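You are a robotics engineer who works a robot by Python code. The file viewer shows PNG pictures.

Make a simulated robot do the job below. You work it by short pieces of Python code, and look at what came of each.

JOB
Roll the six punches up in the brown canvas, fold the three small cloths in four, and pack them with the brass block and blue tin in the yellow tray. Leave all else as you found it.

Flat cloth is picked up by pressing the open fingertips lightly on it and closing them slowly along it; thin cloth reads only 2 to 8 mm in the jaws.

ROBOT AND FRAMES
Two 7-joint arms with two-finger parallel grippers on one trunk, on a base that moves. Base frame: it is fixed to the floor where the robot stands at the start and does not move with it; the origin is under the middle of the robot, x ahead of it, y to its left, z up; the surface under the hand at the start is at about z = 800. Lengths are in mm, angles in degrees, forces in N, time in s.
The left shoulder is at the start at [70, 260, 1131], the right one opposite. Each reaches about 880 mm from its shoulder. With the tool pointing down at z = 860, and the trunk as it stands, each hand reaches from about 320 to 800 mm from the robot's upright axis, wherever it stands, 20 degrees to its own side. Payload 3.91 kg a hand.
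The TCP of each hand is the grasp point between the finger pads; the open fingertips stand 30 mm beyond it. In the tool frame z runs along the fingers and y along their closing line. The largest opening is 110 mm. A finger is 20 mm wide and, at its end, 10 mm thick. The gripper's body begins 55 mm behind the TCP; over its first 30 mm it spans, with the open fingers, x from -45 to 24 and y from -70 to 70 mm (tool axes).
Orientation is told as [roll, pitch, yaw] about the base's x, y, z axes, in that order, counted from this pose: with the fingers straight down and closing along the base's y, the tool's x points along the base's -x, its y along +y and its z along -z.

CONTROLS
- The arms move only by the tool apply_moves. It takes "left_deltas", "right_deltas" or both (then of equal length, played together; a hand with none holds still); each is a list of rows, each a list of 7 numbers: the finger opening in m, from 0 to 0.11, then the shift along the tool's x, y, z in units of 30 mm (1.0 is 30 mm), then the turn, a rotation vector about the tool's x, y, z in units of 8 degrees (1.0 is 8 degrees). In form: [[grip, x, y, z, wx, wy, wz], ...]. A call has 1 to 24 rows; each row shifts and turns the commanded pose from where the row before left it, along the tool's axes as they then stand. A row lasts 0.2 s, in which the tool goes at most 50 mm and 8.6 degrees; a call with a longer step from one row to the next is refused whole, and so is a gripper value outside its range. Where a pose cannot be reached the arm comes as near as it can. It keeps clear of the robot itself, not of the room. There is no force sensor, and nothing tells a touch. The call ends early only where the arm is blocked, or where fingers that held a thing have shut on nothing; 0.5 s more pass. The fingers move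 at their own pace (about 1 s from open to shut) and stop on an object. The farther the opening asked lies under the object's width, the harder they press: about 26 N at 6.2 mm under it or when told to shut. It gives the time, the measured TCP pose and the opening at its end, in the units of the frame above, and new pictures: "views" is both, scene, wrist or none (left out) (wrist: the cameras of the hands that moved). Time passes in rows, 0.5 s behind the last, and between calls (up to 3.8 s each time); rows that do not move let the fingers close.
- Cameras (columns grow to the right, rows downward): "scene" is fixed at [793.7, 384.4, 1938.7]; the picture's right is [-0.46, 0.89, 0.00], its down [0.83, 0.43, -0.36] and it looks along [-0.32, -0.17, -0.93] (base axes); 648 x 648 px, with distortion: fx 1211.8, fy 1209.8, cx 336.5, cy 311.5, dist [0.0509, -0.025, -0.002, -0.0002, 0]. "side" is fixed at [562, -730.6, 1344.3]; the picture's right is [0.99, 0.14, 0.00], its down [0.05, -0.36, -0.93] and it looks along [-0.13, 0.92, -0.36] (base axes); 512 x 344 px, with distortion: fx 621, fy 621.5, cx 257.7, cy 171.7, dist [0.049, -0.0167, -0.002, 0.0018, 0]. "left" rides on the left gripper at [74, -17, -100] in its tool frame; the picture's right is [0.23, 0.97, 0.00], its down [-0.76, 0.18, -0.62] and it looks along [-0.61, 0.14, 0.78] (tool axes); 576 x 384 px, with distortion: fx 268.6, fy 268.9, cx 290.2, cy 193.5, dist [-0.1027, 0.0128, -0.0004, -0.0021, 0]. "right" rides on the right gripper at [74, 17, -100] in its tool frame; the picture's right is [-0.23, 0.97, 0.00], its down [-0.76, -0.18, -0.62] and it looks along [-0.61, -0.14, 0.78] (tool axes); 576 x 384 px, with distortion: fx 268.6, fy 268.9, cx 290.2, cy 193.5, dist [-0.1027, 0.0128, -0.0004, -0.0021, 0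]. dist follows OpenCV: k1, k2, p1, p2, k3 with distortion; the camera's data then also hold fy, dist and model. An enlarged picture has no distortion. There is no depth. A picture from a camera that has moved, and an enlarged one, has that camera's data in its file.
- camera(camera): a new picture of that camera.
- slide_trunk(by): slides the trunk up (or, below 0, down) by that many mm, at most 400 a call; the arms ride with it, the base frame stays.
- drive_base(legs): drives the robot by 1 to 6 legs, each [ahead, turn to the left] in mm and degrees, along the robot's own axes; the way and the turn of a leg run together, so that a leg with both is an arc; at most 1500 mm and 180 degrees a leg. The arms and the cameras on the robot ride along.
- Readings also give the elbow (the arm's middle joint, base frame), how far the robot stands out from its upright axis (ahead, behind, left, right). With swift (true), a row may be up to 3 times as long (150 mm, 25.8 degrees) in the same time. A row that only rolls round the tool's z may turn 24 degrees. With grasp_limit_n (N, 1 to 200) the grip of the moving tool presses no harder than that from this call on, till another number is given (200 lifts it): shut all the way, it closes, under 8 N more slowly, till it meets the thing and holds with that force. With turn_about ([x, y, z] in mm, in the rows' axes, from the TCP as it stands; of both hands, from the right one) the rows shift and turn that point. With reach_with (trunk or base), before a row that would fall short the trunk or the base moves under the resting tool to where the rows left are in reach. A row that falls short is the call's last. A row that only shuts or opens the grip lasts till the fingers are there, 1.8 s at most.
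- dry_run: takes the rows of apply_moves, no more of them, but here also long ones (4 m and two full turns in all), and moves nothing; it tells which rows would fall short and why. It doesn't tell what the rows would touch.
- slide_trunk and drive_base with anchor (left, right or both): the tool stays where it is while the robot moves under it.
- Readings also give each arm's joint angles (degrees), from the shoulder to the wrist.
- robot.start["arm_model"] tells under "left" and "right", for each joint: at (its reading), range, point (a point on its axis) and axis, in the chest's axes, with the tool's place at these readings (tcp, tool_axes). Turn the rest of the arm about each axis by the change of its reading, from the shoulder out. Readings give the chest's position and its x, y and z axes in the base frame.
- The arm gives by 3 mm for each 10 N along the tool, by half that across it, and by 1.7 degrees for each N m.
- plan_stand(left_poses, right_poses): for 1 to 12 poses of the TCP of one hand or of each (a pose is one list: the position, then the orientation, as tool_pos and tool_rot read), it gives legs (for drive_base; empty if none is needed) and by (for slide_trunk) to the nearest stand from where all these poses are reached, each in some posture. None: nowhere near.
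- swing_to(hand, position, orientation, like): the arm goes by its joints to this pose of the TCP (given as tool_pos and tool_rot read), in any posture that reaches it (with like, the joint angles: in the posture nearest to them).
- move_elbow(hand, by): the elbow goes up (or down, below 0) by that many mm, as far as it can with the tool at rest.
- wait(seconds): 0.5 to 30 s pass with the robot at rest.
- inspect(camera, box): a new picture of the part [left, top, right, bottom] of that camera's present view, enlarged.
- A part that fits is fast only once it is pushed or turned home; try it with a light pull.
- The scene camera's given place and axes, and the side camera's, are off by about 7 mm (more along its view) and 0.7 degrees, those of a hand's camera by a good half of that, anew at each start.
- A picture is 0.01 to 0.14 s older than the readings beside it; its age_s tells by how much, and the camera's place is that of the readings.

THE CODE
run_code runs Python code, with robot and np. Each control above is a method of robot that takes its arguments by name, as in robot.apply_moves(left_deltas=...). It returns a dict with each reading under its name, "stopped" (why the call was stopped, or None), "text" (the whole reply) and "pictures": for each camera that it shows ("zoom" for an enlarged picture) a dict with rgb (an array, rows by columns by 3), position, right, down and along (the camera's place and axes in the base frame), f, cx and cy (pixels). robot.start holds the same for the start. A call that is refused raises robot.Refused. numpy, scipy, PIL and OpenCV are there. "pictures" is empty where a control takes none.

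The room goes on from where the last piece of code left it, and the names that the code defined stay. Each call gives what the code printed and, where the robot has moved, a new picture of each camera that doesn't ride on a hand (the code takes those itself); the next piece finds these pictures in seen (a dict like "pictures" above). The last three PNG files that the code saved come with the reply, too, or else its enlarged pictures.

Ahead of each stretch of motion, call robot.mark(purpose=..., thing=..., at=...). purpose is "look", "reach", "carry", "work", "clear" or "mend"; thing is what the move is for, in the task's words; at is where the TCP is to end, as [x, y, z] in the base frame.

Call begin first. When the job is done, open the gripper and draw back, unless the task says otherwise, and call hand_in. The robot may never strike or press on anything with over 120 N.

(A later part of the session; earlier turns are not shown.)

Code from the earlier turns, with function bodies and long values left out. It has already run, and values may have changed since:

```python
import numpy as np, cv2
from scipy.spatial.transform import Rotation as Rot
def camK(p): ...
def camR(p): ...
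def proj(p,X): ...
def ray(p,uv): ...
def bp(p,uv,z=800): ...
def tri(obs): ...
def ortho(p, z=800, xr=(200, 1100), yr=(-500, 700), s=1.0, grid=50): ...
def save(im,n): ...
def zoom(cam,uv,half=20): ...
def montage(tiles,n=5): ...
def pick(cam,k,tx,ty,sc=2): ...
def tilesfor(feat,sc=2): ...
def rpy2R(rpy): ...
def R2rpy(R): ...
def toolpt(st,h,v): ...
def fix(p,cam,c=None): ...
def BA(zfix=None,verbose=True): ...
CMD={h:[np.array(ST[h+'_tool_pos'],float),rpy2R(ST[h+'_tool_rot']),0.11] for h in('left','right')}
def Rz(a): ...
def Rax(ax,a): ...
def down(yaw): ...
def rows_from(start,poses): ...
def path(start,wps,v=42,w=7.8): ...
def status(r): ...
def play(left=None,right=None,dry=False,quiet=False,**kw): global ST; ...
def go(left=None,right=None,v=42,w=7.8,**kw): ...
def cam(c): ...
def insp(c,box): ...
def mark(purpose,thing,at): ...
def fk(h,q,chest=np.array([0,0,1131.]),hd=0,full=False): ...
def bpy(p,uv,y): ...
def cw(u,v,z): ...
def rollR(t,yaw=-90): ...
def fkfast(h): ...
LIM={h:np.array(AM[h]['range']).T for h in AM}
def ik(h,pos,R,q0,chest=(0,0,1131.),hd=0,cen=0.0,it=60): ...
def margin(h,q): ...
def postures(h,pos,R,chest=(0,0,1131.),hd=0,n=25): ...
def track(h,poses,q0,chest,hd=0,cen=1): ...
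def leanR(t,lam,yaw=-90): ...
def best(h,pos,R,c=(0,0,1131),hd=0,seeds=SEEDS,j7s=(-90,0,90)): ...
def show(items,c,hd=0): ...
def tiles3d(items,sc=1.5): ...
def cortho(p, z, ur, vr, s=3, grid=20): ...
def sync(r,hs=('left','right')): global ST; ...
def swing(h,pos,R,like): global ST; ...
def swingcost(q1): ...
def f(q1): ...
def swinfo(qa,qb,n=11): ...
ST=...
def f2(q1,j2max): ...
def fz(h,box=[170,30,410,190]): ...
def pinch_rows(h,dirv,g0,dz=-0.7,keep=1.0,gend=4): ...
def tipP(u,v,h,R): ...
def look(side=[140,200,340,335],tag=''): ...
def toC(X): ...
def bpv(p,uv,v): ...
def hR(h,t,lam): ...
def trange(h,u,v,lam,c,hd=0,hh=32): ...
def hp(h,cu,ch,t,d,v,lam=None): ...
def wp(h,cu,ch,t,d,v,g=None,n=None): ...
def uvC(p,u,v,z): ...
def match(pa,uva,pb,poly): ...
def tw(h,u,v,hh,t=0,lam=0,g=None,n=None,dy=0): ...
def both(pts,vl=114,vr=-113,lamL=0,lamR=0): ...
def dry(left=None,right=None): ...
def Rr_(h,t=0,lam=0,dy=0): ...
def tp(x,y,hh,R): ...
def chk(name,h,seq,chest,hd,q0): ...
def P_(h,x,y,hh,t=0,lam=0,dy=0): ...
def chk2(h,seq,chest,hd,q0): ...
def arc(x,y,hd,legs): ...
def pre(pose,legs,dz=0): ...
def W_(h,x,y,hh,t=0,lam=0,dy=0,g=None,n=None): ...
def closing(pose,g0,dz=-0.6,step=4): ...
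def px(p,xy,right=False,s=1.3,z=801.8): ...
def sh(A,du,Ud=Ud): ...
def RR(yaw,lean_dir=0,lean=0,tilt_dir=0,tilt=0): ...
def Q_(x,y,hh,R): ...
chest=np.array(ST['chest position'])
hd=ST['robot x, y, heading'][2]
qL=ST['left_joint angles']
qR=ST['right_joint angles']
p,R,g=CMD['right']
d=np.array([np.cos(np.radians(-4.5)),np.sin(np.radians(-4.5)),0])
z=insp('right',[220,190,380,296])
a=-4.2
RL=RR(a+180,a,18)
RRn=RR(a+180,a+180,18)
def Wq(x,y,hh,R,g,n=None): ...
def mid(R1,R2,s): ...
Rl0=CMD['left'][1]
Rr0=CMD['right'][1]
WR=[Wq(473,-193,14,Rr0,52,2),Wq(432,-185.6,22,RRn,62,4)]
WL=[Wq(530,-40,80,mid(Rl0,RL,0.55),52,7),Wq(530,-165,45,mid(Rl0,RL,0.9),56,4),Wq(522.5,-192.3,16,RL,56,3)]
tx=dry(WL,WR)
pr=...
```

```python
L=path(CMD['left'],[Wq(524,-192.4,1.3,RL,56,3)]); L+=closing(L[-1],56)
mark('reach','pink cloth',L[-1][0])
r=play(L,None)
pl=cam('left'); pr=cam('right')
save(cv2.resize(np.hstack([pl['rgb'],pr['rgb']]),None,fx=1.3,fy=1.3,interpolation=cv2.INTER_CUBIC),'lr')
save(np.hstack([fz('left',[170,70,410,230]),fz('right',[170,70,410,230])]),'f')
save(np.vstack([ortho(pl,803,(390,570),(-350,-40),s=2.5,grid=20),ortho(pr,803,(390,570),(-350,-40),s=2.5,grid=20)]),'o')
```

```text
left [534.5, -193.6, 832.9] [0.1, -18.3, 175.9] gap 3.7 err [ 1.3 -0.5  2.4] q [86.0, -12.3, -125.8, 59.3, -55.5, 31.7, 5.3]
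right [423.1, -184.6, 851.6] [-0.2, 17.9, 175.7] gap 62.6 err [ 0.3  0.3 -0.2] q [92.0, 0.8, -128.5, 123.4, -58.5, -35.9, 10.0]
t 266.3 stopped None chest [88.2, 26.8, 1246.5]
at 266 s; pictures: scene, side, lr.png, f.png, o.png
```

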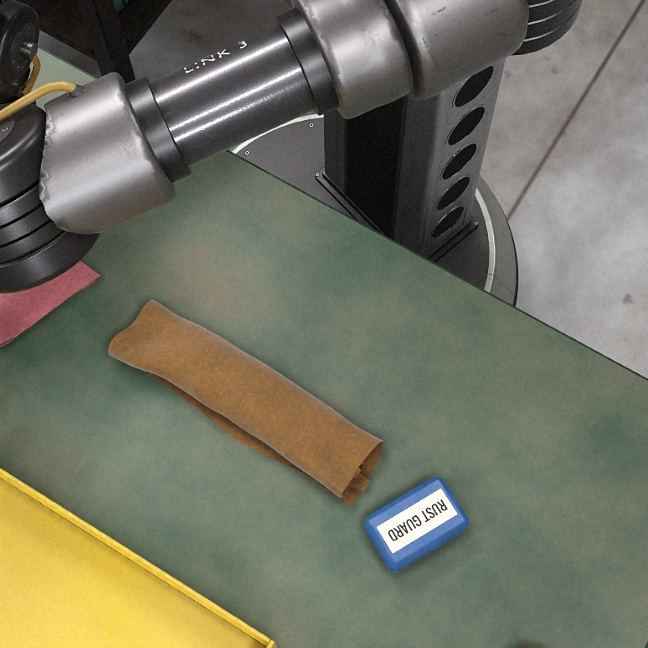

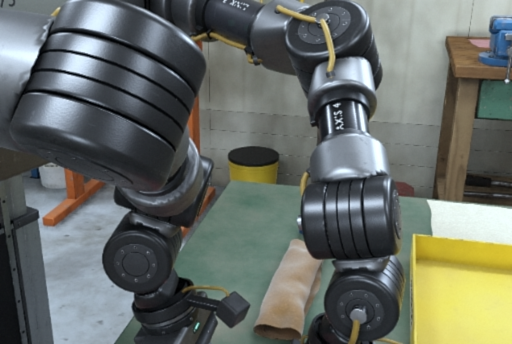

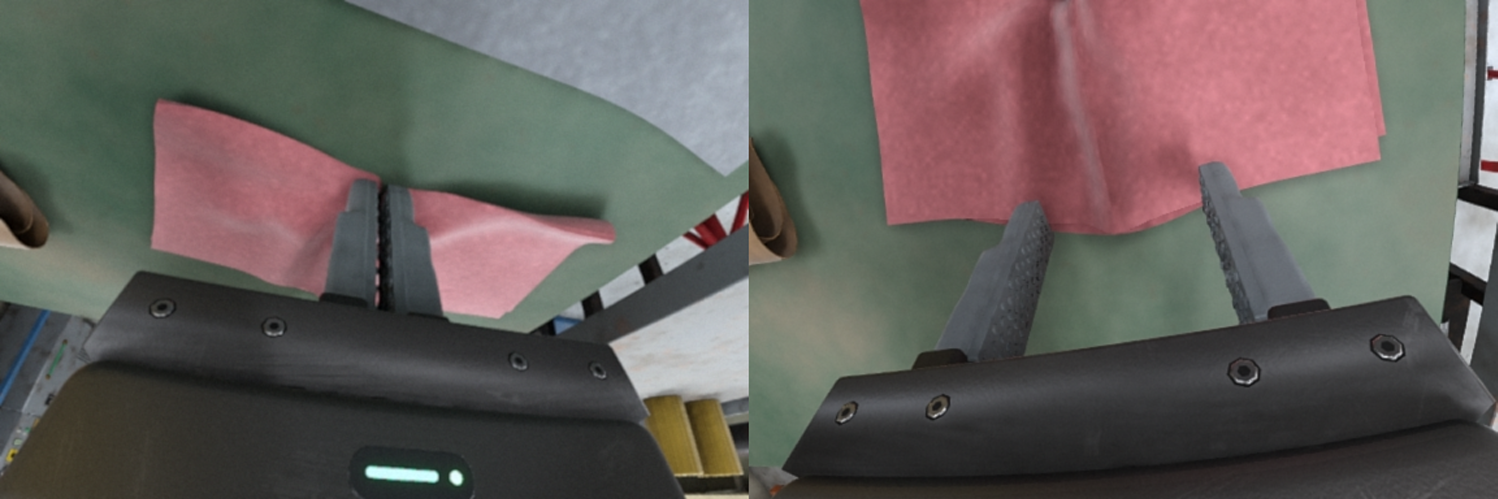

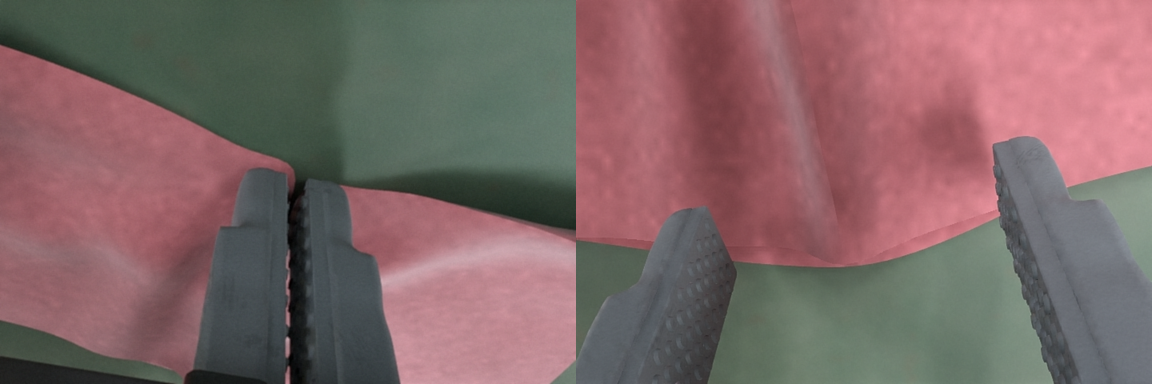

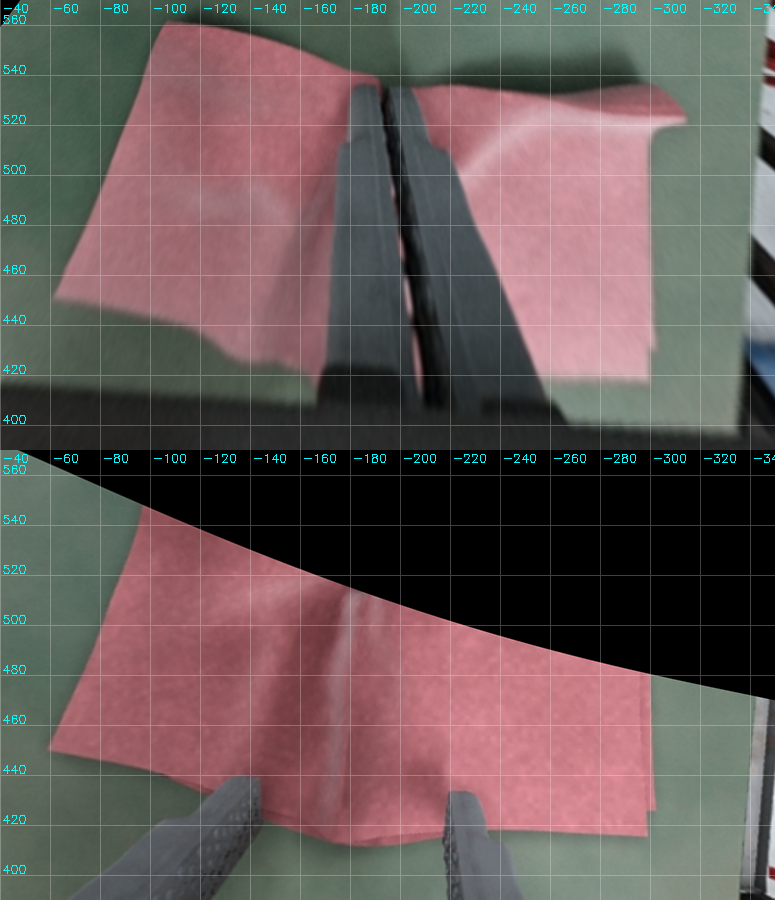

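```python
L=path(CMD['left'],[Wq(523,-192.4,10,RL,0,3)])
Rr=path(CMD['right'],[Wq(439,-186,4.5,RRn,62,4)]); Rr+=closing(Rr[-1],62,dz=0,step=5)
mark('reach','pink cloth',Rr[-1][0])
r=play(L,Rr)
pl=cam('left'); pr=cam('right')
save(cv2.resize(np.hstack([pl['rgb'],pr['rgb']]),None,fx=1.3,fy=1.3,interpolation=cv2.INTER_CUBIC),'lr')
save(np.hstack([fz('left',[170,70,410,230]),fz('right',[170,70,410,230])]),'f')
```

```text
left [532.8, -193.4, 838.9] [0.1, -18.2, 175.9] gap 3.1 err [ 0.6 -0.3 -0.9] q [86.8, -11.7, -124.9, 61.1, -55.9, 31.0, 6.1]
right [430.2, -185.0, 834.7] [0.2, 18.1, 175.7] gap 11.2 err [0.4 0.3 0.4] q [87.6, 2.6, -126.0, 120.0, -61.1, -37.3, 6.2]
t 272.8 stopped None chest [88.9, 26.3, 1246.2]
at 273 s; pictures: scene, side, lr.png, f.png
```

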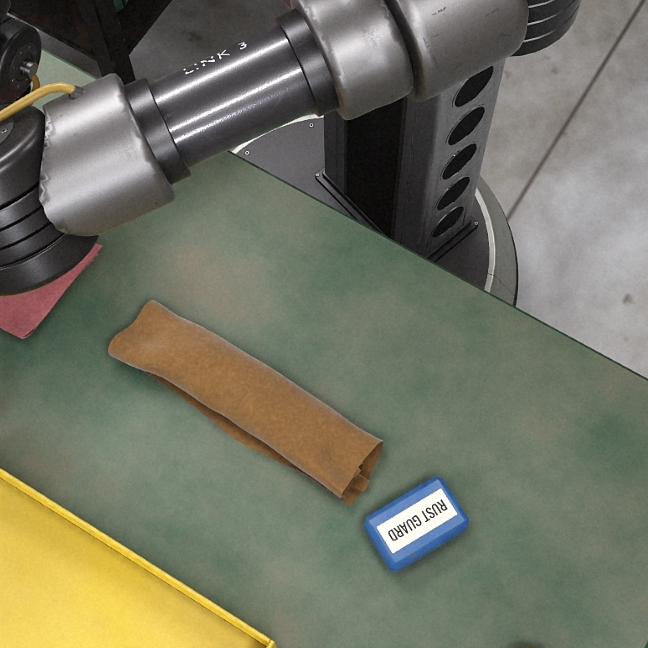

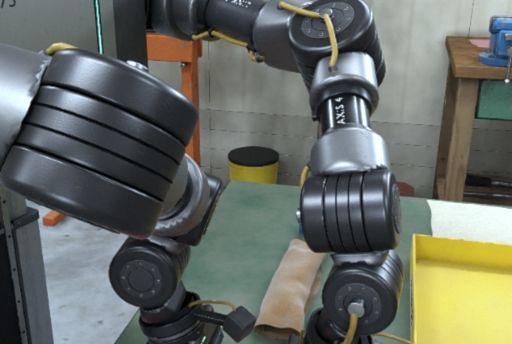

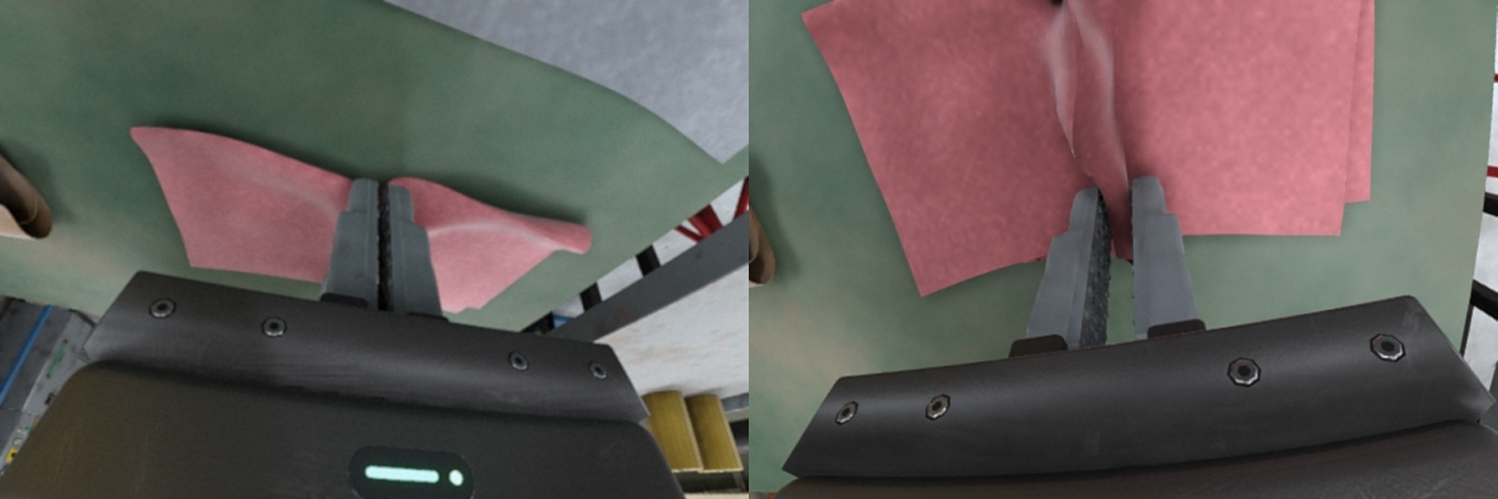

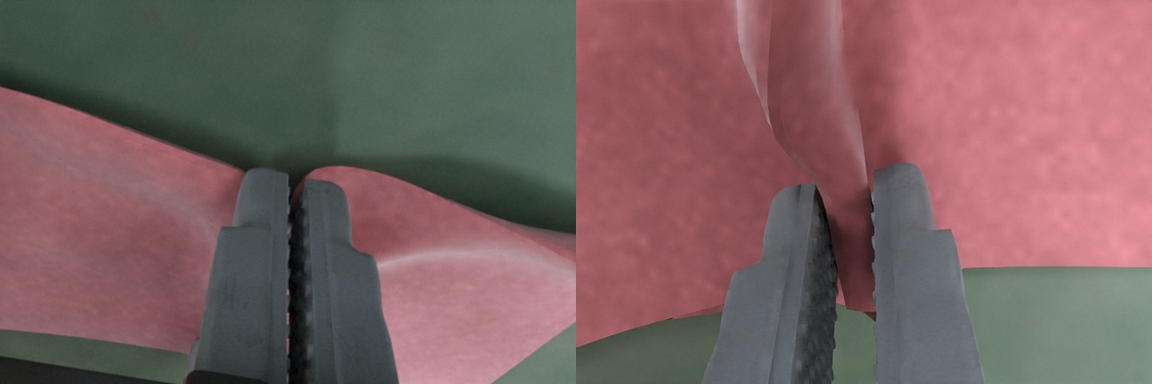

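```python
for nm,xy in (('top R',(1340,236)),('low R',(1370,200)),('L',(921,296)),('spine L',(803,13))): print(nm,px(pr,xy,True))
save(ortho(pr,802.5,(390,570),(-350,-40),s=3,grid=20),'o')
z=insp('right',[215,110,345,230]); save(cv2.resize(z['rgb'],None,fx=1.6,fy=1.6,interpolation=cv2.INTER_CUBIC),'f')
z=insp('scene',[0,220,130,350]); save(z['rgb'],'s')
```

```text
top R [ 398.2 -271.3]
low R [ 410.8 -285.3]
L [419.7 -72.8]
spine L [553.  -80.9]
at 273 s; pictures: o.png, f.png, s.png
```

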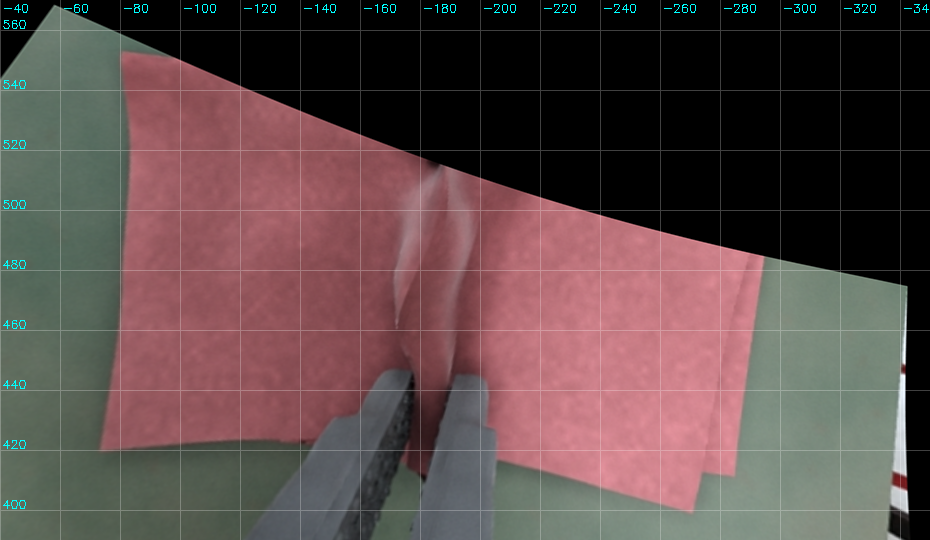

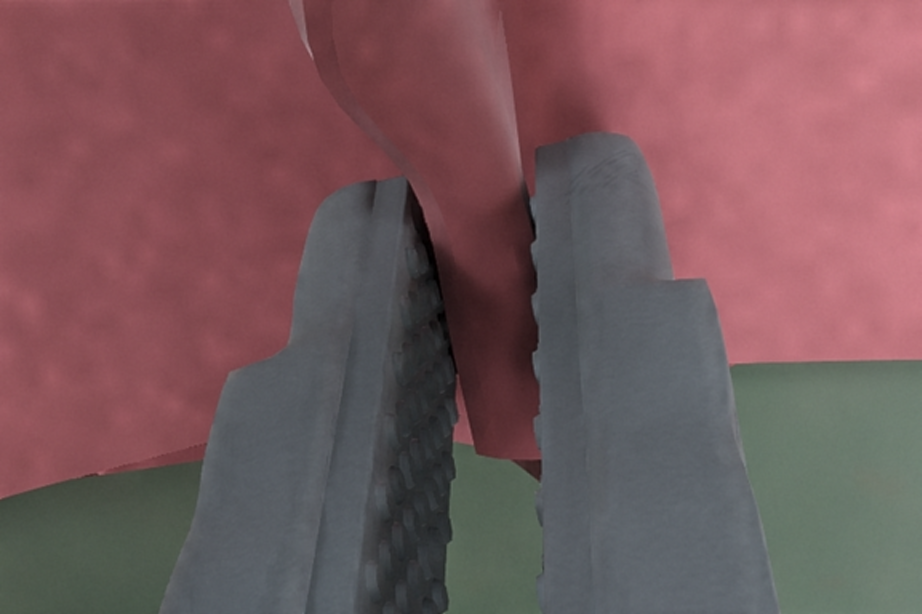

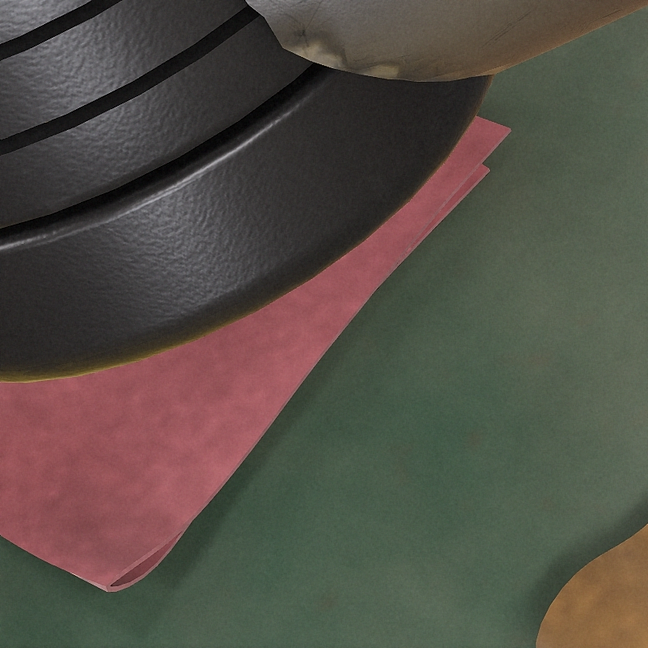

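```python
pc=cam('scene')
X=tri([(pc,(22,338.4)),(pr,(803/1.3-576,13/1.3)),(pl,(131/1.3,130/1.3))]); print(X)
X=tri([(z,(511,130)),(pr,(921/1.3-576,296/1.3)),(pl,(192/1.3,265/1.3))]); print(X)
print(bp(z,(490,170),801.5))
for zz in (803,810,820): print(bp(pl,(591/1.3,236/1.3),zz))
save(cv2.resize(insp('left',[90,70,470,260])['rgb'],None,fx=2.2,fy=2.2,interpolation=cv2.INTER_CUBIC),'f')
save(cv2.resize(insp('right',[180,0,340,150])['rgb'],None,fx=2,fy=2,interpolation=cv2.INTER_CUBIC),'s')
```

```text
(array([546.35313524, -91.30898654, 812.53979317]), [np.float64(0.6), np.float64(0.7), np.float64(0.8)])
(array([421.18380794, -75.8774808 , 802.99073211]), [np.float64(0.8), np.float64(1.6), np.float64(1.2)])
[431.30294847 -75.56397892 801.5       ]
[ 515.39969818 -307.22715856  803.        ]
[ 523.19267737 -299.47767391  810.        ]
[ 534.32550479 -288.40698156  820.        ]
at 273 s; pictures: f.png, s.png
```

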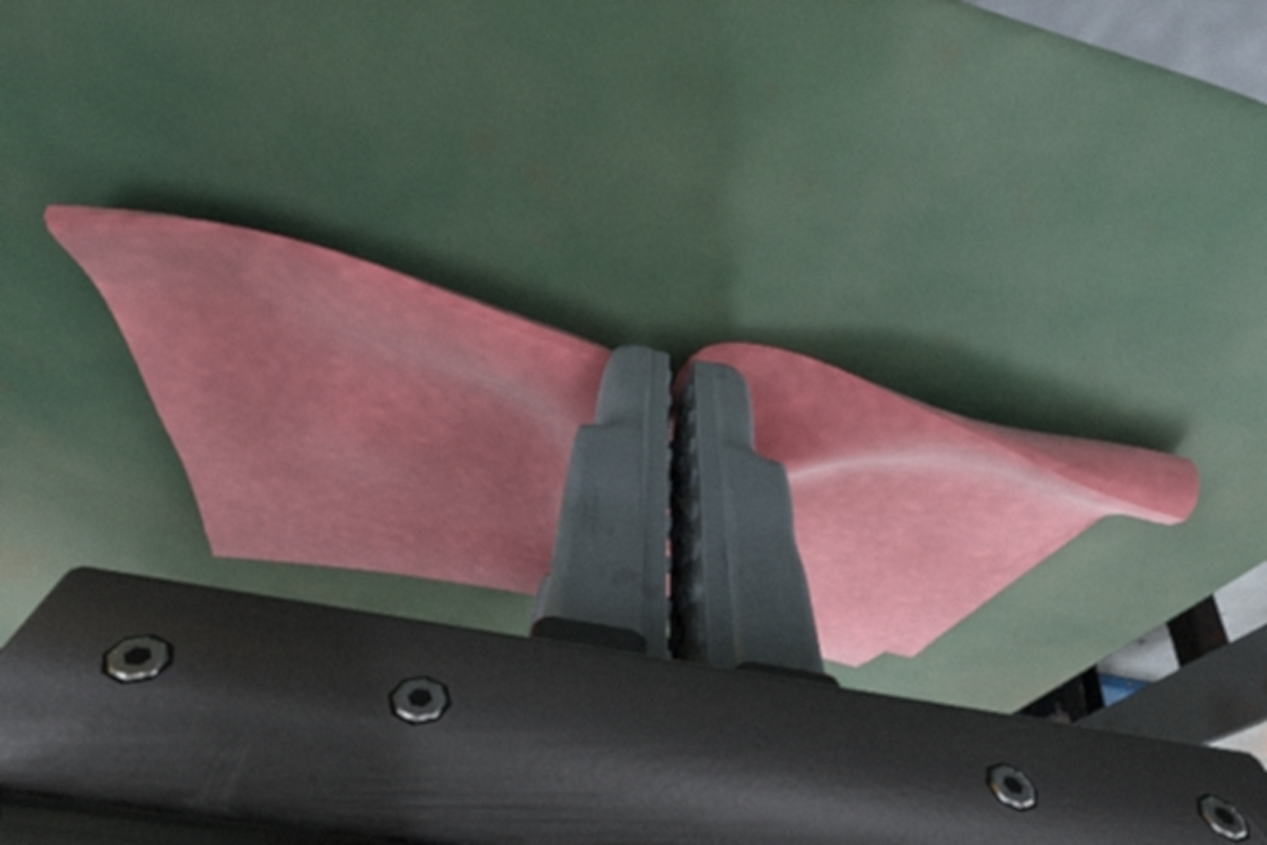

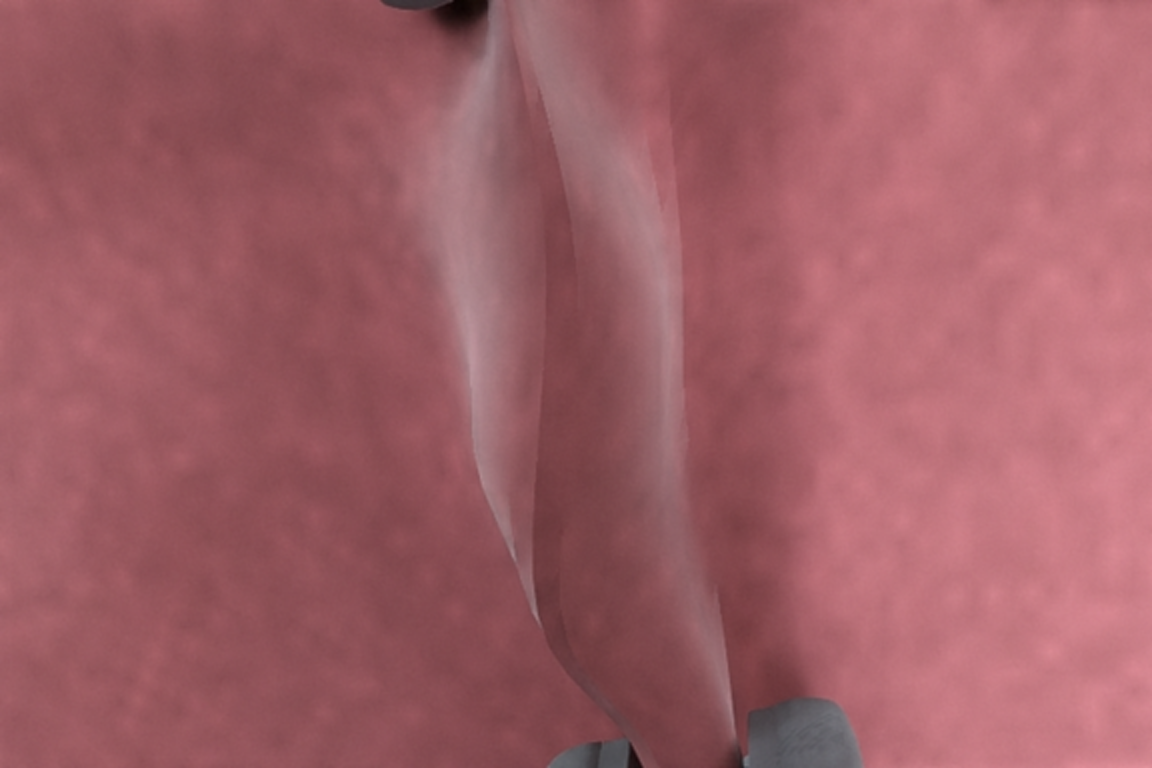

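```python
Vd=np.array([-np.sin(np.radians(a)),np.cos(np.radians(a))])
AL=np.array([523,-192.4]); AR=np.array([439,-186.])
def two(dv,hh,tl,tr,g,n,dhl=0):
    return (Wq(*(AL+dv*Vd),hh+dhl,RR(a+180,a,18,a+90,tl),g,n),Wq(*(AR+dv*Vd),hh,RR(a+180,a+180,18,a+90,tr),g,n))
s1=[two(-2,22,0,0,0,2,2),two(-22,122,0,0,0,5)]
s2=[two(-4,104,0,0,0,2),two(22,88,4,0,0,2),two(58,50,12,3,0,3),two(92,10,22,6,0,4)]
s3=[two(105,13,18,4,30,2),two(122,15,8,0,40,2),two(118,70,0,-5,46,3)]
Lw=lambda s:[x[0] for x in s]; Rw=lambda s:[x[1] for x in s]
tx=dry(Lw(s1+s2+s3),Rw(s1+s2+s3)); print(tx)
if 'every row' in dry(Lw(s1),Rw(s1)):
    mark('work','pink cloth',s1[-1][0][0])
    r=go(left=Lw(s1),right=Rw(s1))
    pl=cam('left'); pr=cam('right')
    save(cv2.resize(np.hstack([pl['rgb'],pr['rgb']]),None,fx=1.3,fy=1.3,interpolation=cv2.INTER_CUBIC),'lr')
    save(np.hstack([fz('left',[170,0,410,160]),fz('right',[170,0,410,160])]),'f')
```

```text
every row is in reach
left [530.9, -215.2, 950.8] [0.1, -18.1, 175.9] gap 3.1 err [ 0.3 -0.2 -1. ] q [98.4, -11.8, -118.0, 65.7, -62.6, 37.4, 9.0]
right [428.8, -207.1, 951.3] [0.2, 18.1, 175.7] gap 11.2 err [ 0.7  0.2 -0.5] q [104.4, 6.9, -118.6, 133.4, -65.3, -24.5, 14.8]
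t 274.7 stopped None chest [88.8, 26.3, 1245.6]
at 276 s; pictures: scene, side, lr.png, f.png
```

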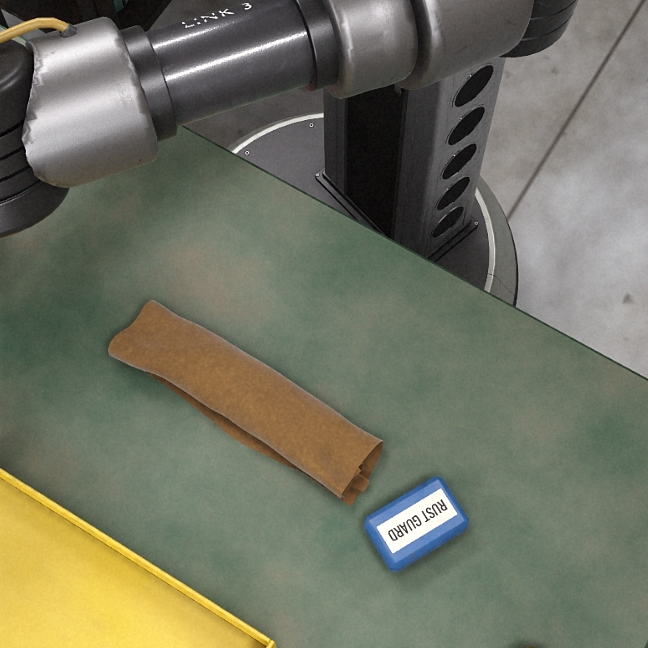

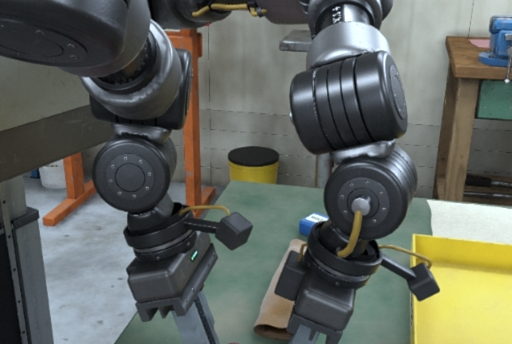

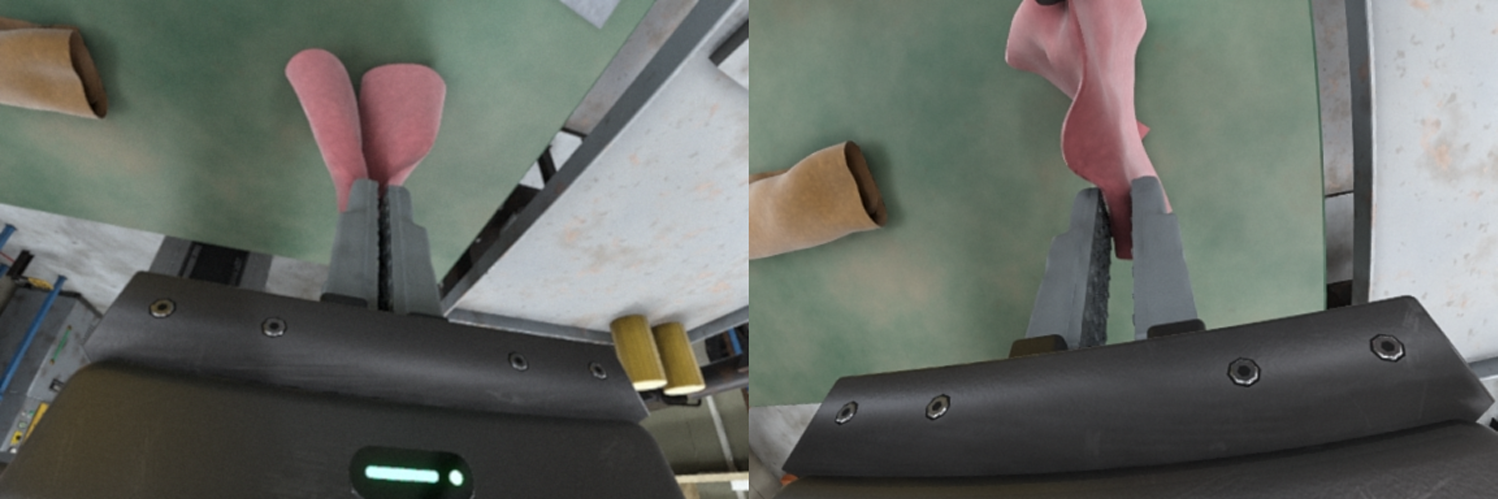

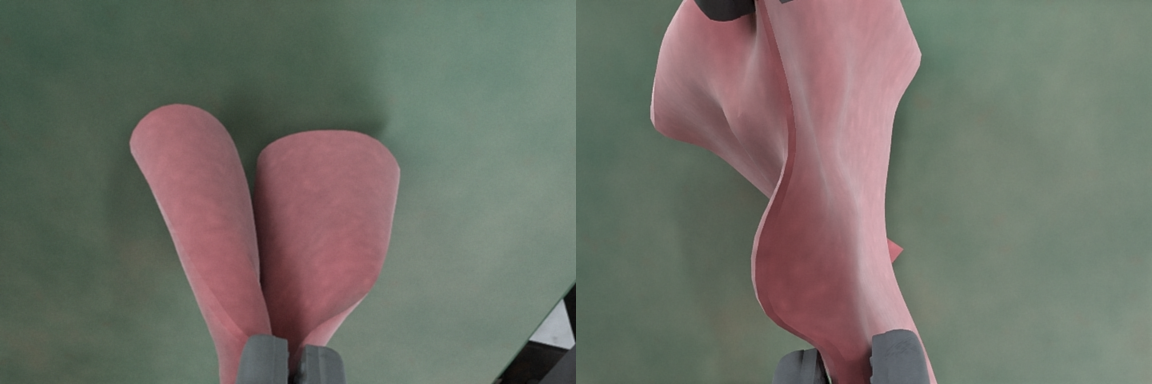

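```python
AR=np.array([434,-185.6])
s2=[two(-4,104,0,0,0,2),two(22,88,4,0,0,2),two(58,50,12,3,0,3),two(92,10,22,6,0,4)]
tx=dry(Lw(s2),Rw(s2)); print(tx)
if 'every row' in tx:
    mark('work','pink cloth',s2[-1][0][0])
    r=go(left=Lw(s2),right=Rw(s2))
    pl=cam('left'); pr=cam('right')
    save(cv2.resize(np.hstack([pl['rgb'],pr['rgb']]),None,fx=1.3,fy=1.3,interpolation=cv2.INTER_CUBIC),'lr')
    save(np.hstack([fz('left',[220,40,500,226]),fz('right',[220,0,520,200])]),'f')
```

```text
every row is in reach
left [541.1, -90.5, 837.1] [22.9, -16.8, 168.8] gap 3.1 err [ 1.3  0.2 -0.7] q [83.4, 20.0, -117.1, 94.5, -39.5, 9.7, -1.8]
right [432.6, -90.1, 839.6] [6.2, 18.1, 177.6] gap 11.2 err [ 0.9  0.1 -0.1] q [88.9, -19.0, -125.6, 111.4, -69.7, -28.1, 22.8]
t 278.6 stopped None chest [89.0, 26.6, 1247.7]
at 279 s; pictures: scene, side, lr.png, f.png
```

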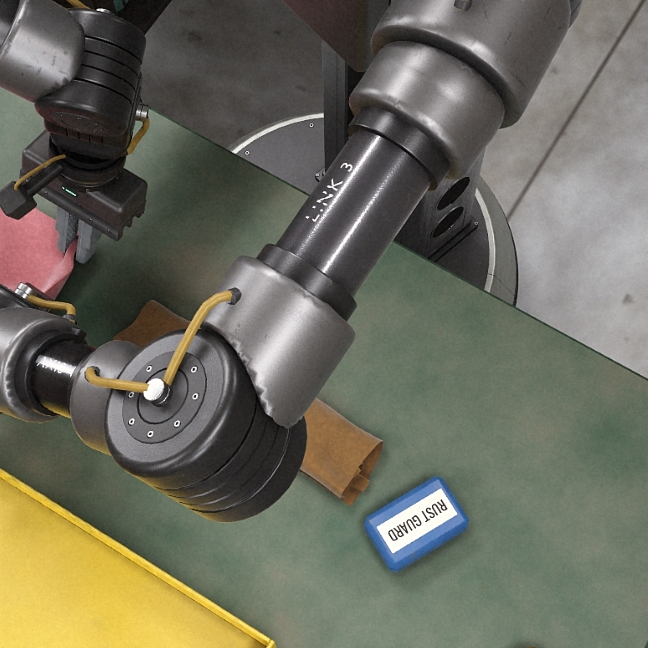

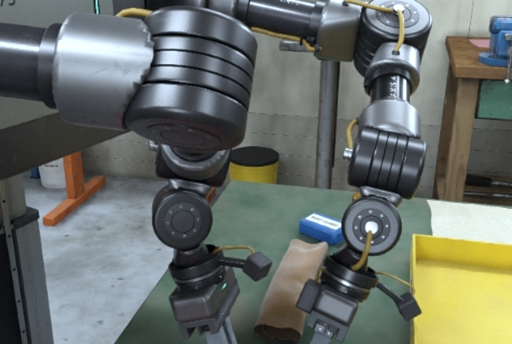

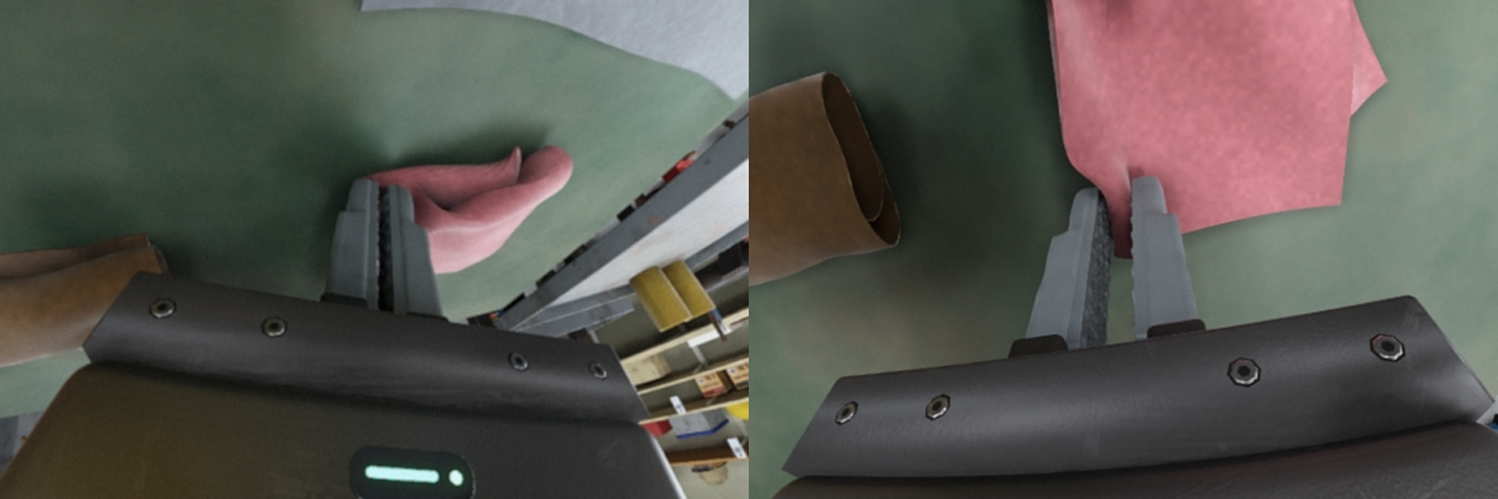

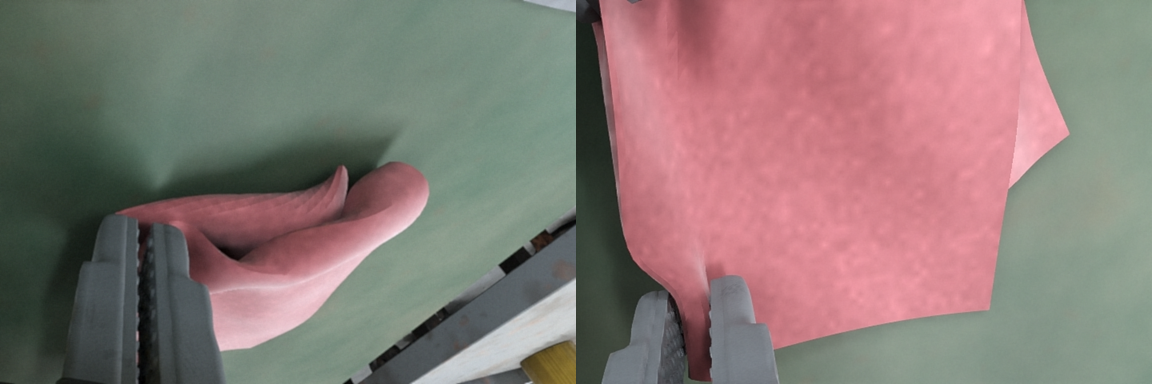

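```python
WR=[Wq(*(AR+102*Vd),13,RR(a+180,a+180,18,a+90,4),30,2),Wq(*(AR+112*Vd),18,RR(a+180,a+180,18),38,1),Wq(420,-115,65,RR(a+180,a+180,18),44,3)]
tx=dry(None,WR); print(tx)
if 'every row' in tx:
    mark('clear','pink cloth',WR[-1][0])
    r=go(right=WR)
    pl=cam('left'); pr=cam('right')
    save(cv2.resize(np.hstack([pl['rgb'],pr['rgb']]),None,fx=1.3,fy=1.3,interpolation=cv2.INTER_CUBIC),'lr')
    save(ortho(pr,805,(390,570),(-260,-20),s=4,grid=20),'o')
    z=insp('scene',[0,170,150,320]); save(z['rgb'],'s')
```

```text
every row is in reach
left [540.4, -90.9, 837.2] [22.8, -16.8, 168.8] gap 3.1 err [ 0.6 -0.2 -0.6] q [83.4, 20.0, -117.1, 94.6, -39.6, 9.7, -1.6]
right [411.4, -115.0, 894.0] [-0.2, 17.9, 175.7] gap 44.5 err [ 0.6 -0.7 -0.8] q [94.2, -10.4, -119.0, 126.2, -71.3, -29.7, 27.8]
t 280.8 stopped None chest [88.8, 26.0, 1247.4]
at 281 s; pictures: scene, side, lr.png, o.png, s.png
```

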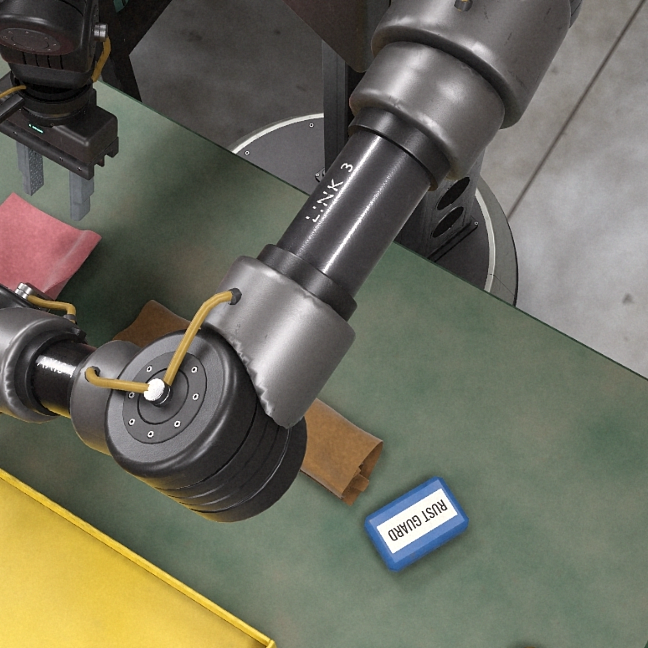

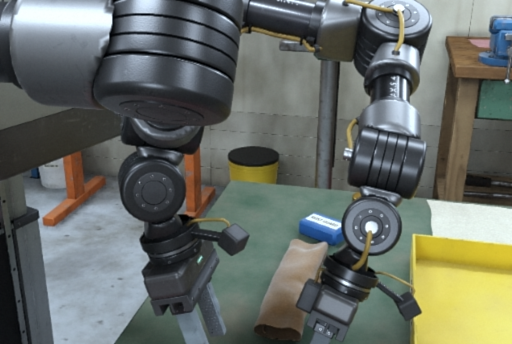

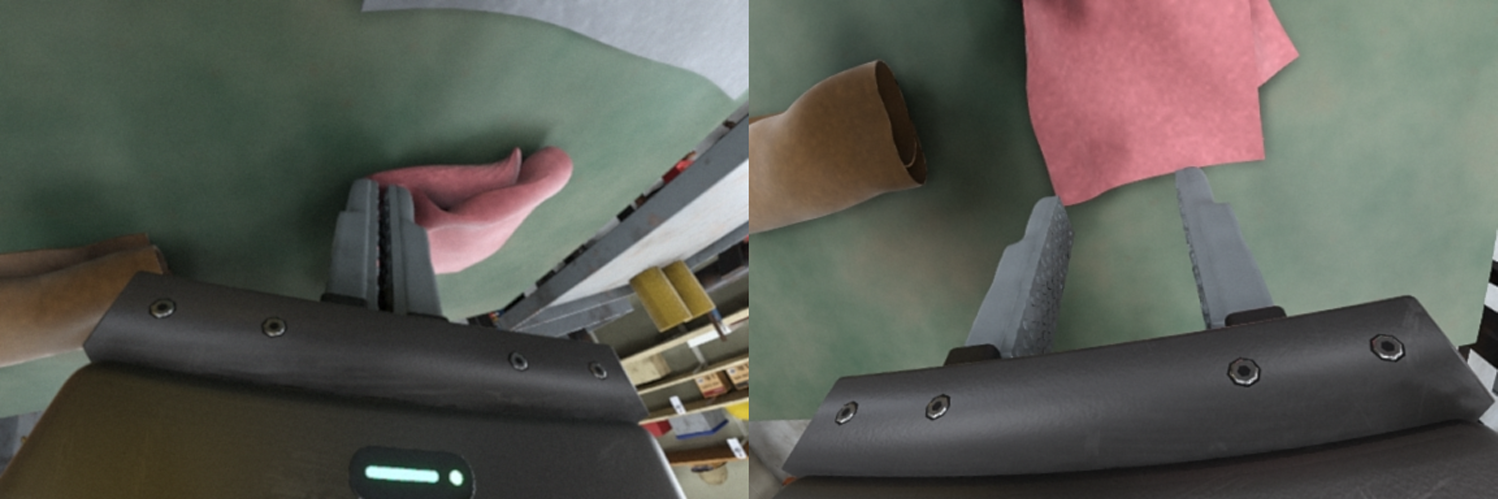

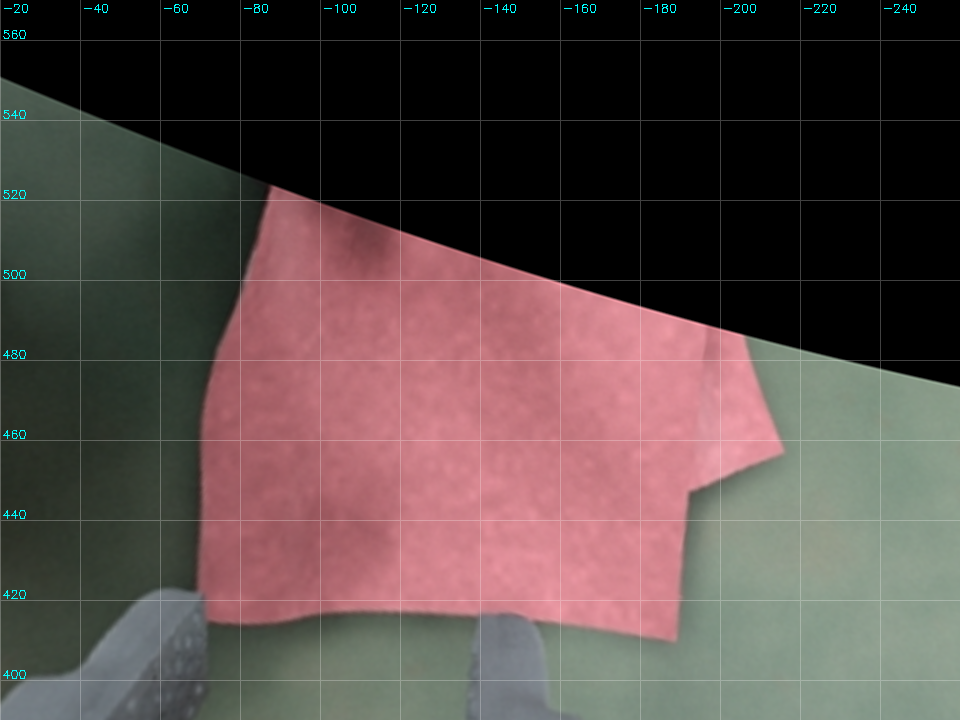

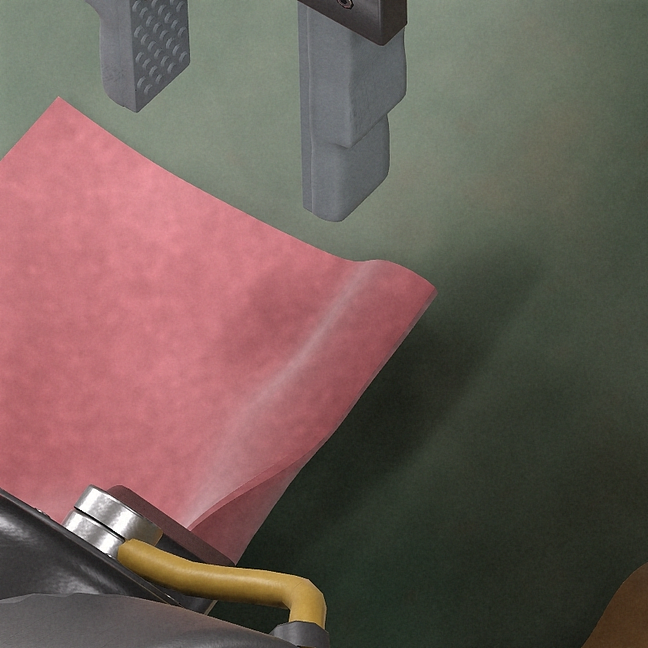

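```python
chest=np.array(ST['chest position']); hd=ST['robot x, y, heading'][2]
qL=ST['left_joint angles']; qR=ST['right_joint angles']
sL=fk('left',qL,chest,hd); sR=fk('right',qR,chest,hd)
for yaw in (-184,-139,-94,-229):
    for lean in (0,12):
        R=RR(yaw,90,lean)
        print(yaw,lean,chk2('left',[sL,Q_(470,-130,60,R),Q_(428,-172,0,R),Q_(470,-200,0,R)],chest,hd,qL))
z=insp('right',[340,0,460,130]); save(cv2.resize(z['rgb'],None,fx=2,fy=2,interpolation=cv2.INTER_CUBIC),'s')
z=insp('left',[270,80,470,220]); save(cv2.resize(z['rgb'],None,fx=2,fy=2,interpolation=cv2.INTER_CUBIC),'f')
for zz in (802,810,820,830): print(zz,px(pl,(518,148),z=zz),px(pl,(570,160),z=zz),px(pl,(548,147),z=zz))
```

```text
-184 0 ([18, 9, 8], array([  86.0836866 ,  -14.54306536, -118.90573374,   80.62777918,
        -61.82900404,    0.63799784,   24.1089287 ]))
-184 12 ([26, 19, 19], array([  80.61375085,   -3.75054473, -110.94476267,   91.58782892,
        -58.85351578,  -15.15795098,   20.70723316]))
-139 0 ([19, 9, 9], array([  86.01478307,  -14.49728218, -118.78982272,   80.60887114,
        -61.94797933,    0.56150346,   69.03753126]))
-139 12 ([25, 19, 19], array([  80.51287588,   -3.69986951, -110.79073497,   91.56939859,
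        -58.99498675,  -15.23462668,   65.62301226]))
-94 0 ([18, 9, 9], array([  85.76679564,  -14.36420557, -118.37676904,   80.53058549,
        -62.37302237,    0.29089163,  113.80349328]))
-94 12 ([23, 19, 19], array([  80.17627806,   -3.55942262, -110.27570166,   91.50550465,
        -59.47322326,  -15.49492198,  110.36827319]))
-229 0 ([18, 9, 8], array([  86.12786504,  -14.57016965, -118.97872215,   80.6538676 ,
        -61.75362846,    0.68016163,  -20.83533226]))
-229 12 ([27, 19, 19], array([  80.6799288 ,   -3.78305968, -111.04882638,   91.6115661 ,
        -58.76002347,  -15.11368509,  -24.22805595]))
802 [ 546.  -173.7] [ 532.8 -218.6] [ 544.8 -193.8]
810 [ 554.4 -164. ] [ 542.2 -205.3] [ 553.3 -182.5]
820 [ 564.8 -151.9] [ 554.  -188.7] [ 563.9 -168.4]
830 [ 575.3 -139.8] [ 565.8 -172. ] [ 574.5 -154.2]
at 281 s; pictures: s.png, f.png
```

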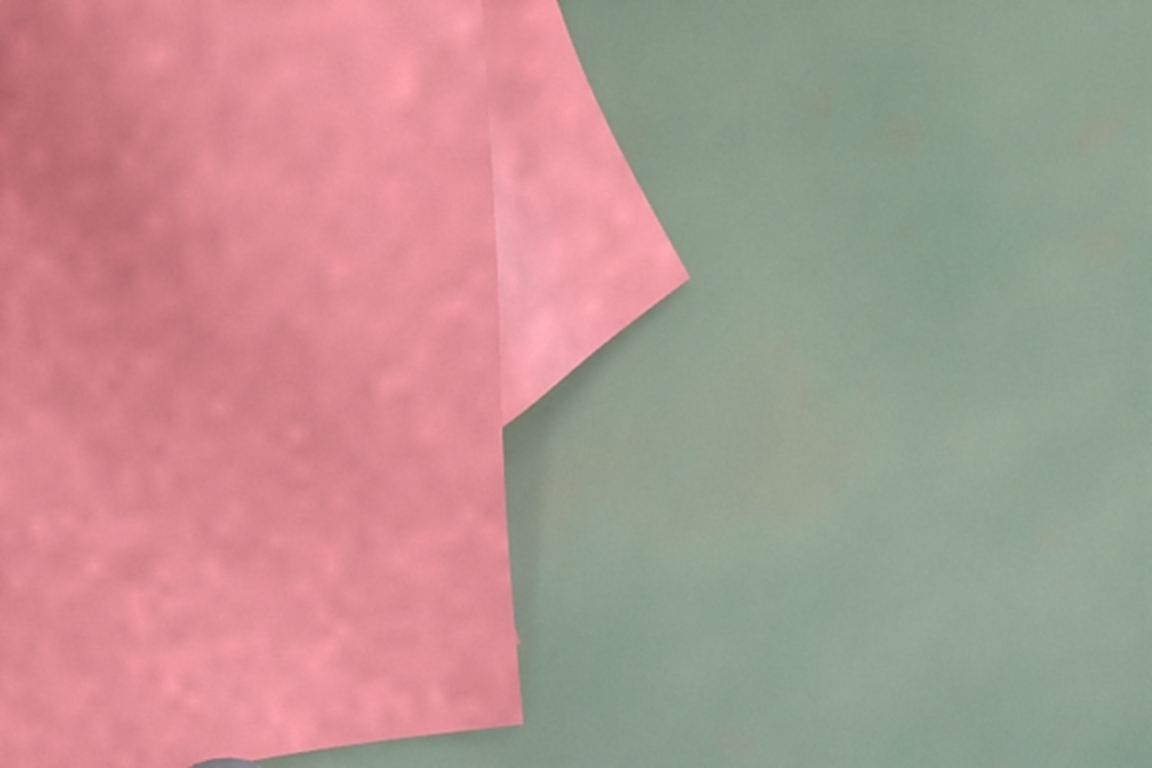

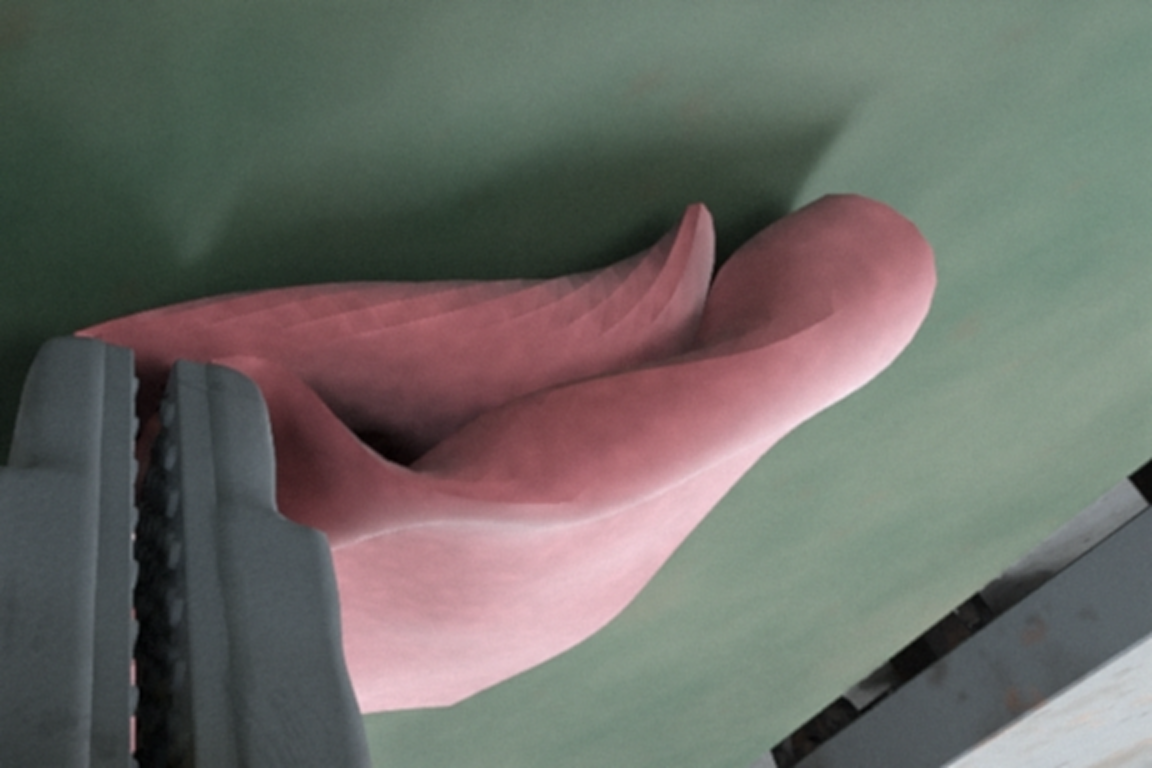

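```python
R1=RR(a+180+12); R2=RR(a+180-8)
WR=[Wq(452,-190,40,mid(CMD['right'][1],R1,0.8),10,3),Wq(463,-205,10,R1,0,2),Wq(463,-205,-1.3,R1,0,2)]
WR2=[Wq(442,-204,-1.3,mid(R1,R2,0.5),0,3),Wq(421,-201,-1.3,R2,0,3)]
WR3=[Wq(420,-201,12,R2,0,2),Wq(430,-170,60,RR(a+180,a+180,10),30,3)]
tx=dry(None,WR+WR2+WR3); print(tx)
if 'every row' in tx:
    mark('mend','pink cloth',WR2[-1][0])
    r=go(right=WR+WR2)
    pl=cam('left'); pr=cam('right')
    save(cv2.resize(np.hstack([pl['rgb'],pr['rgb']]),None,fx=1.3,fy=1.3,interpolation=cv2.INTER_CUBIC),'lr')
    save(ortho(pr,803,(380,570),(-260,-20),s=4,grid=20),'o')
```

```text
every row is in reach
left [540.2, -90.6, 837.2] [22.9, -16.8, 168.8] gap 3.1 err [ 0.4  0.1 -0.6] q [83.5, 20.0, -117.0, 94.7, -39.6, 9.7, -1.6]
right [422.8, -200.5, 831.7] [-0.2, 0.2, 167.9] gap 0.0 err [1.8 0.5 1.7] q [86.5, 8.2, -119.8, 111.4, -62.4, -14.1, 0.9]
t 283.8 stopped None chest [88.8, 26.8, 1246.6]
at 284 s; pictures: scene, side, lr.png, o.png
```

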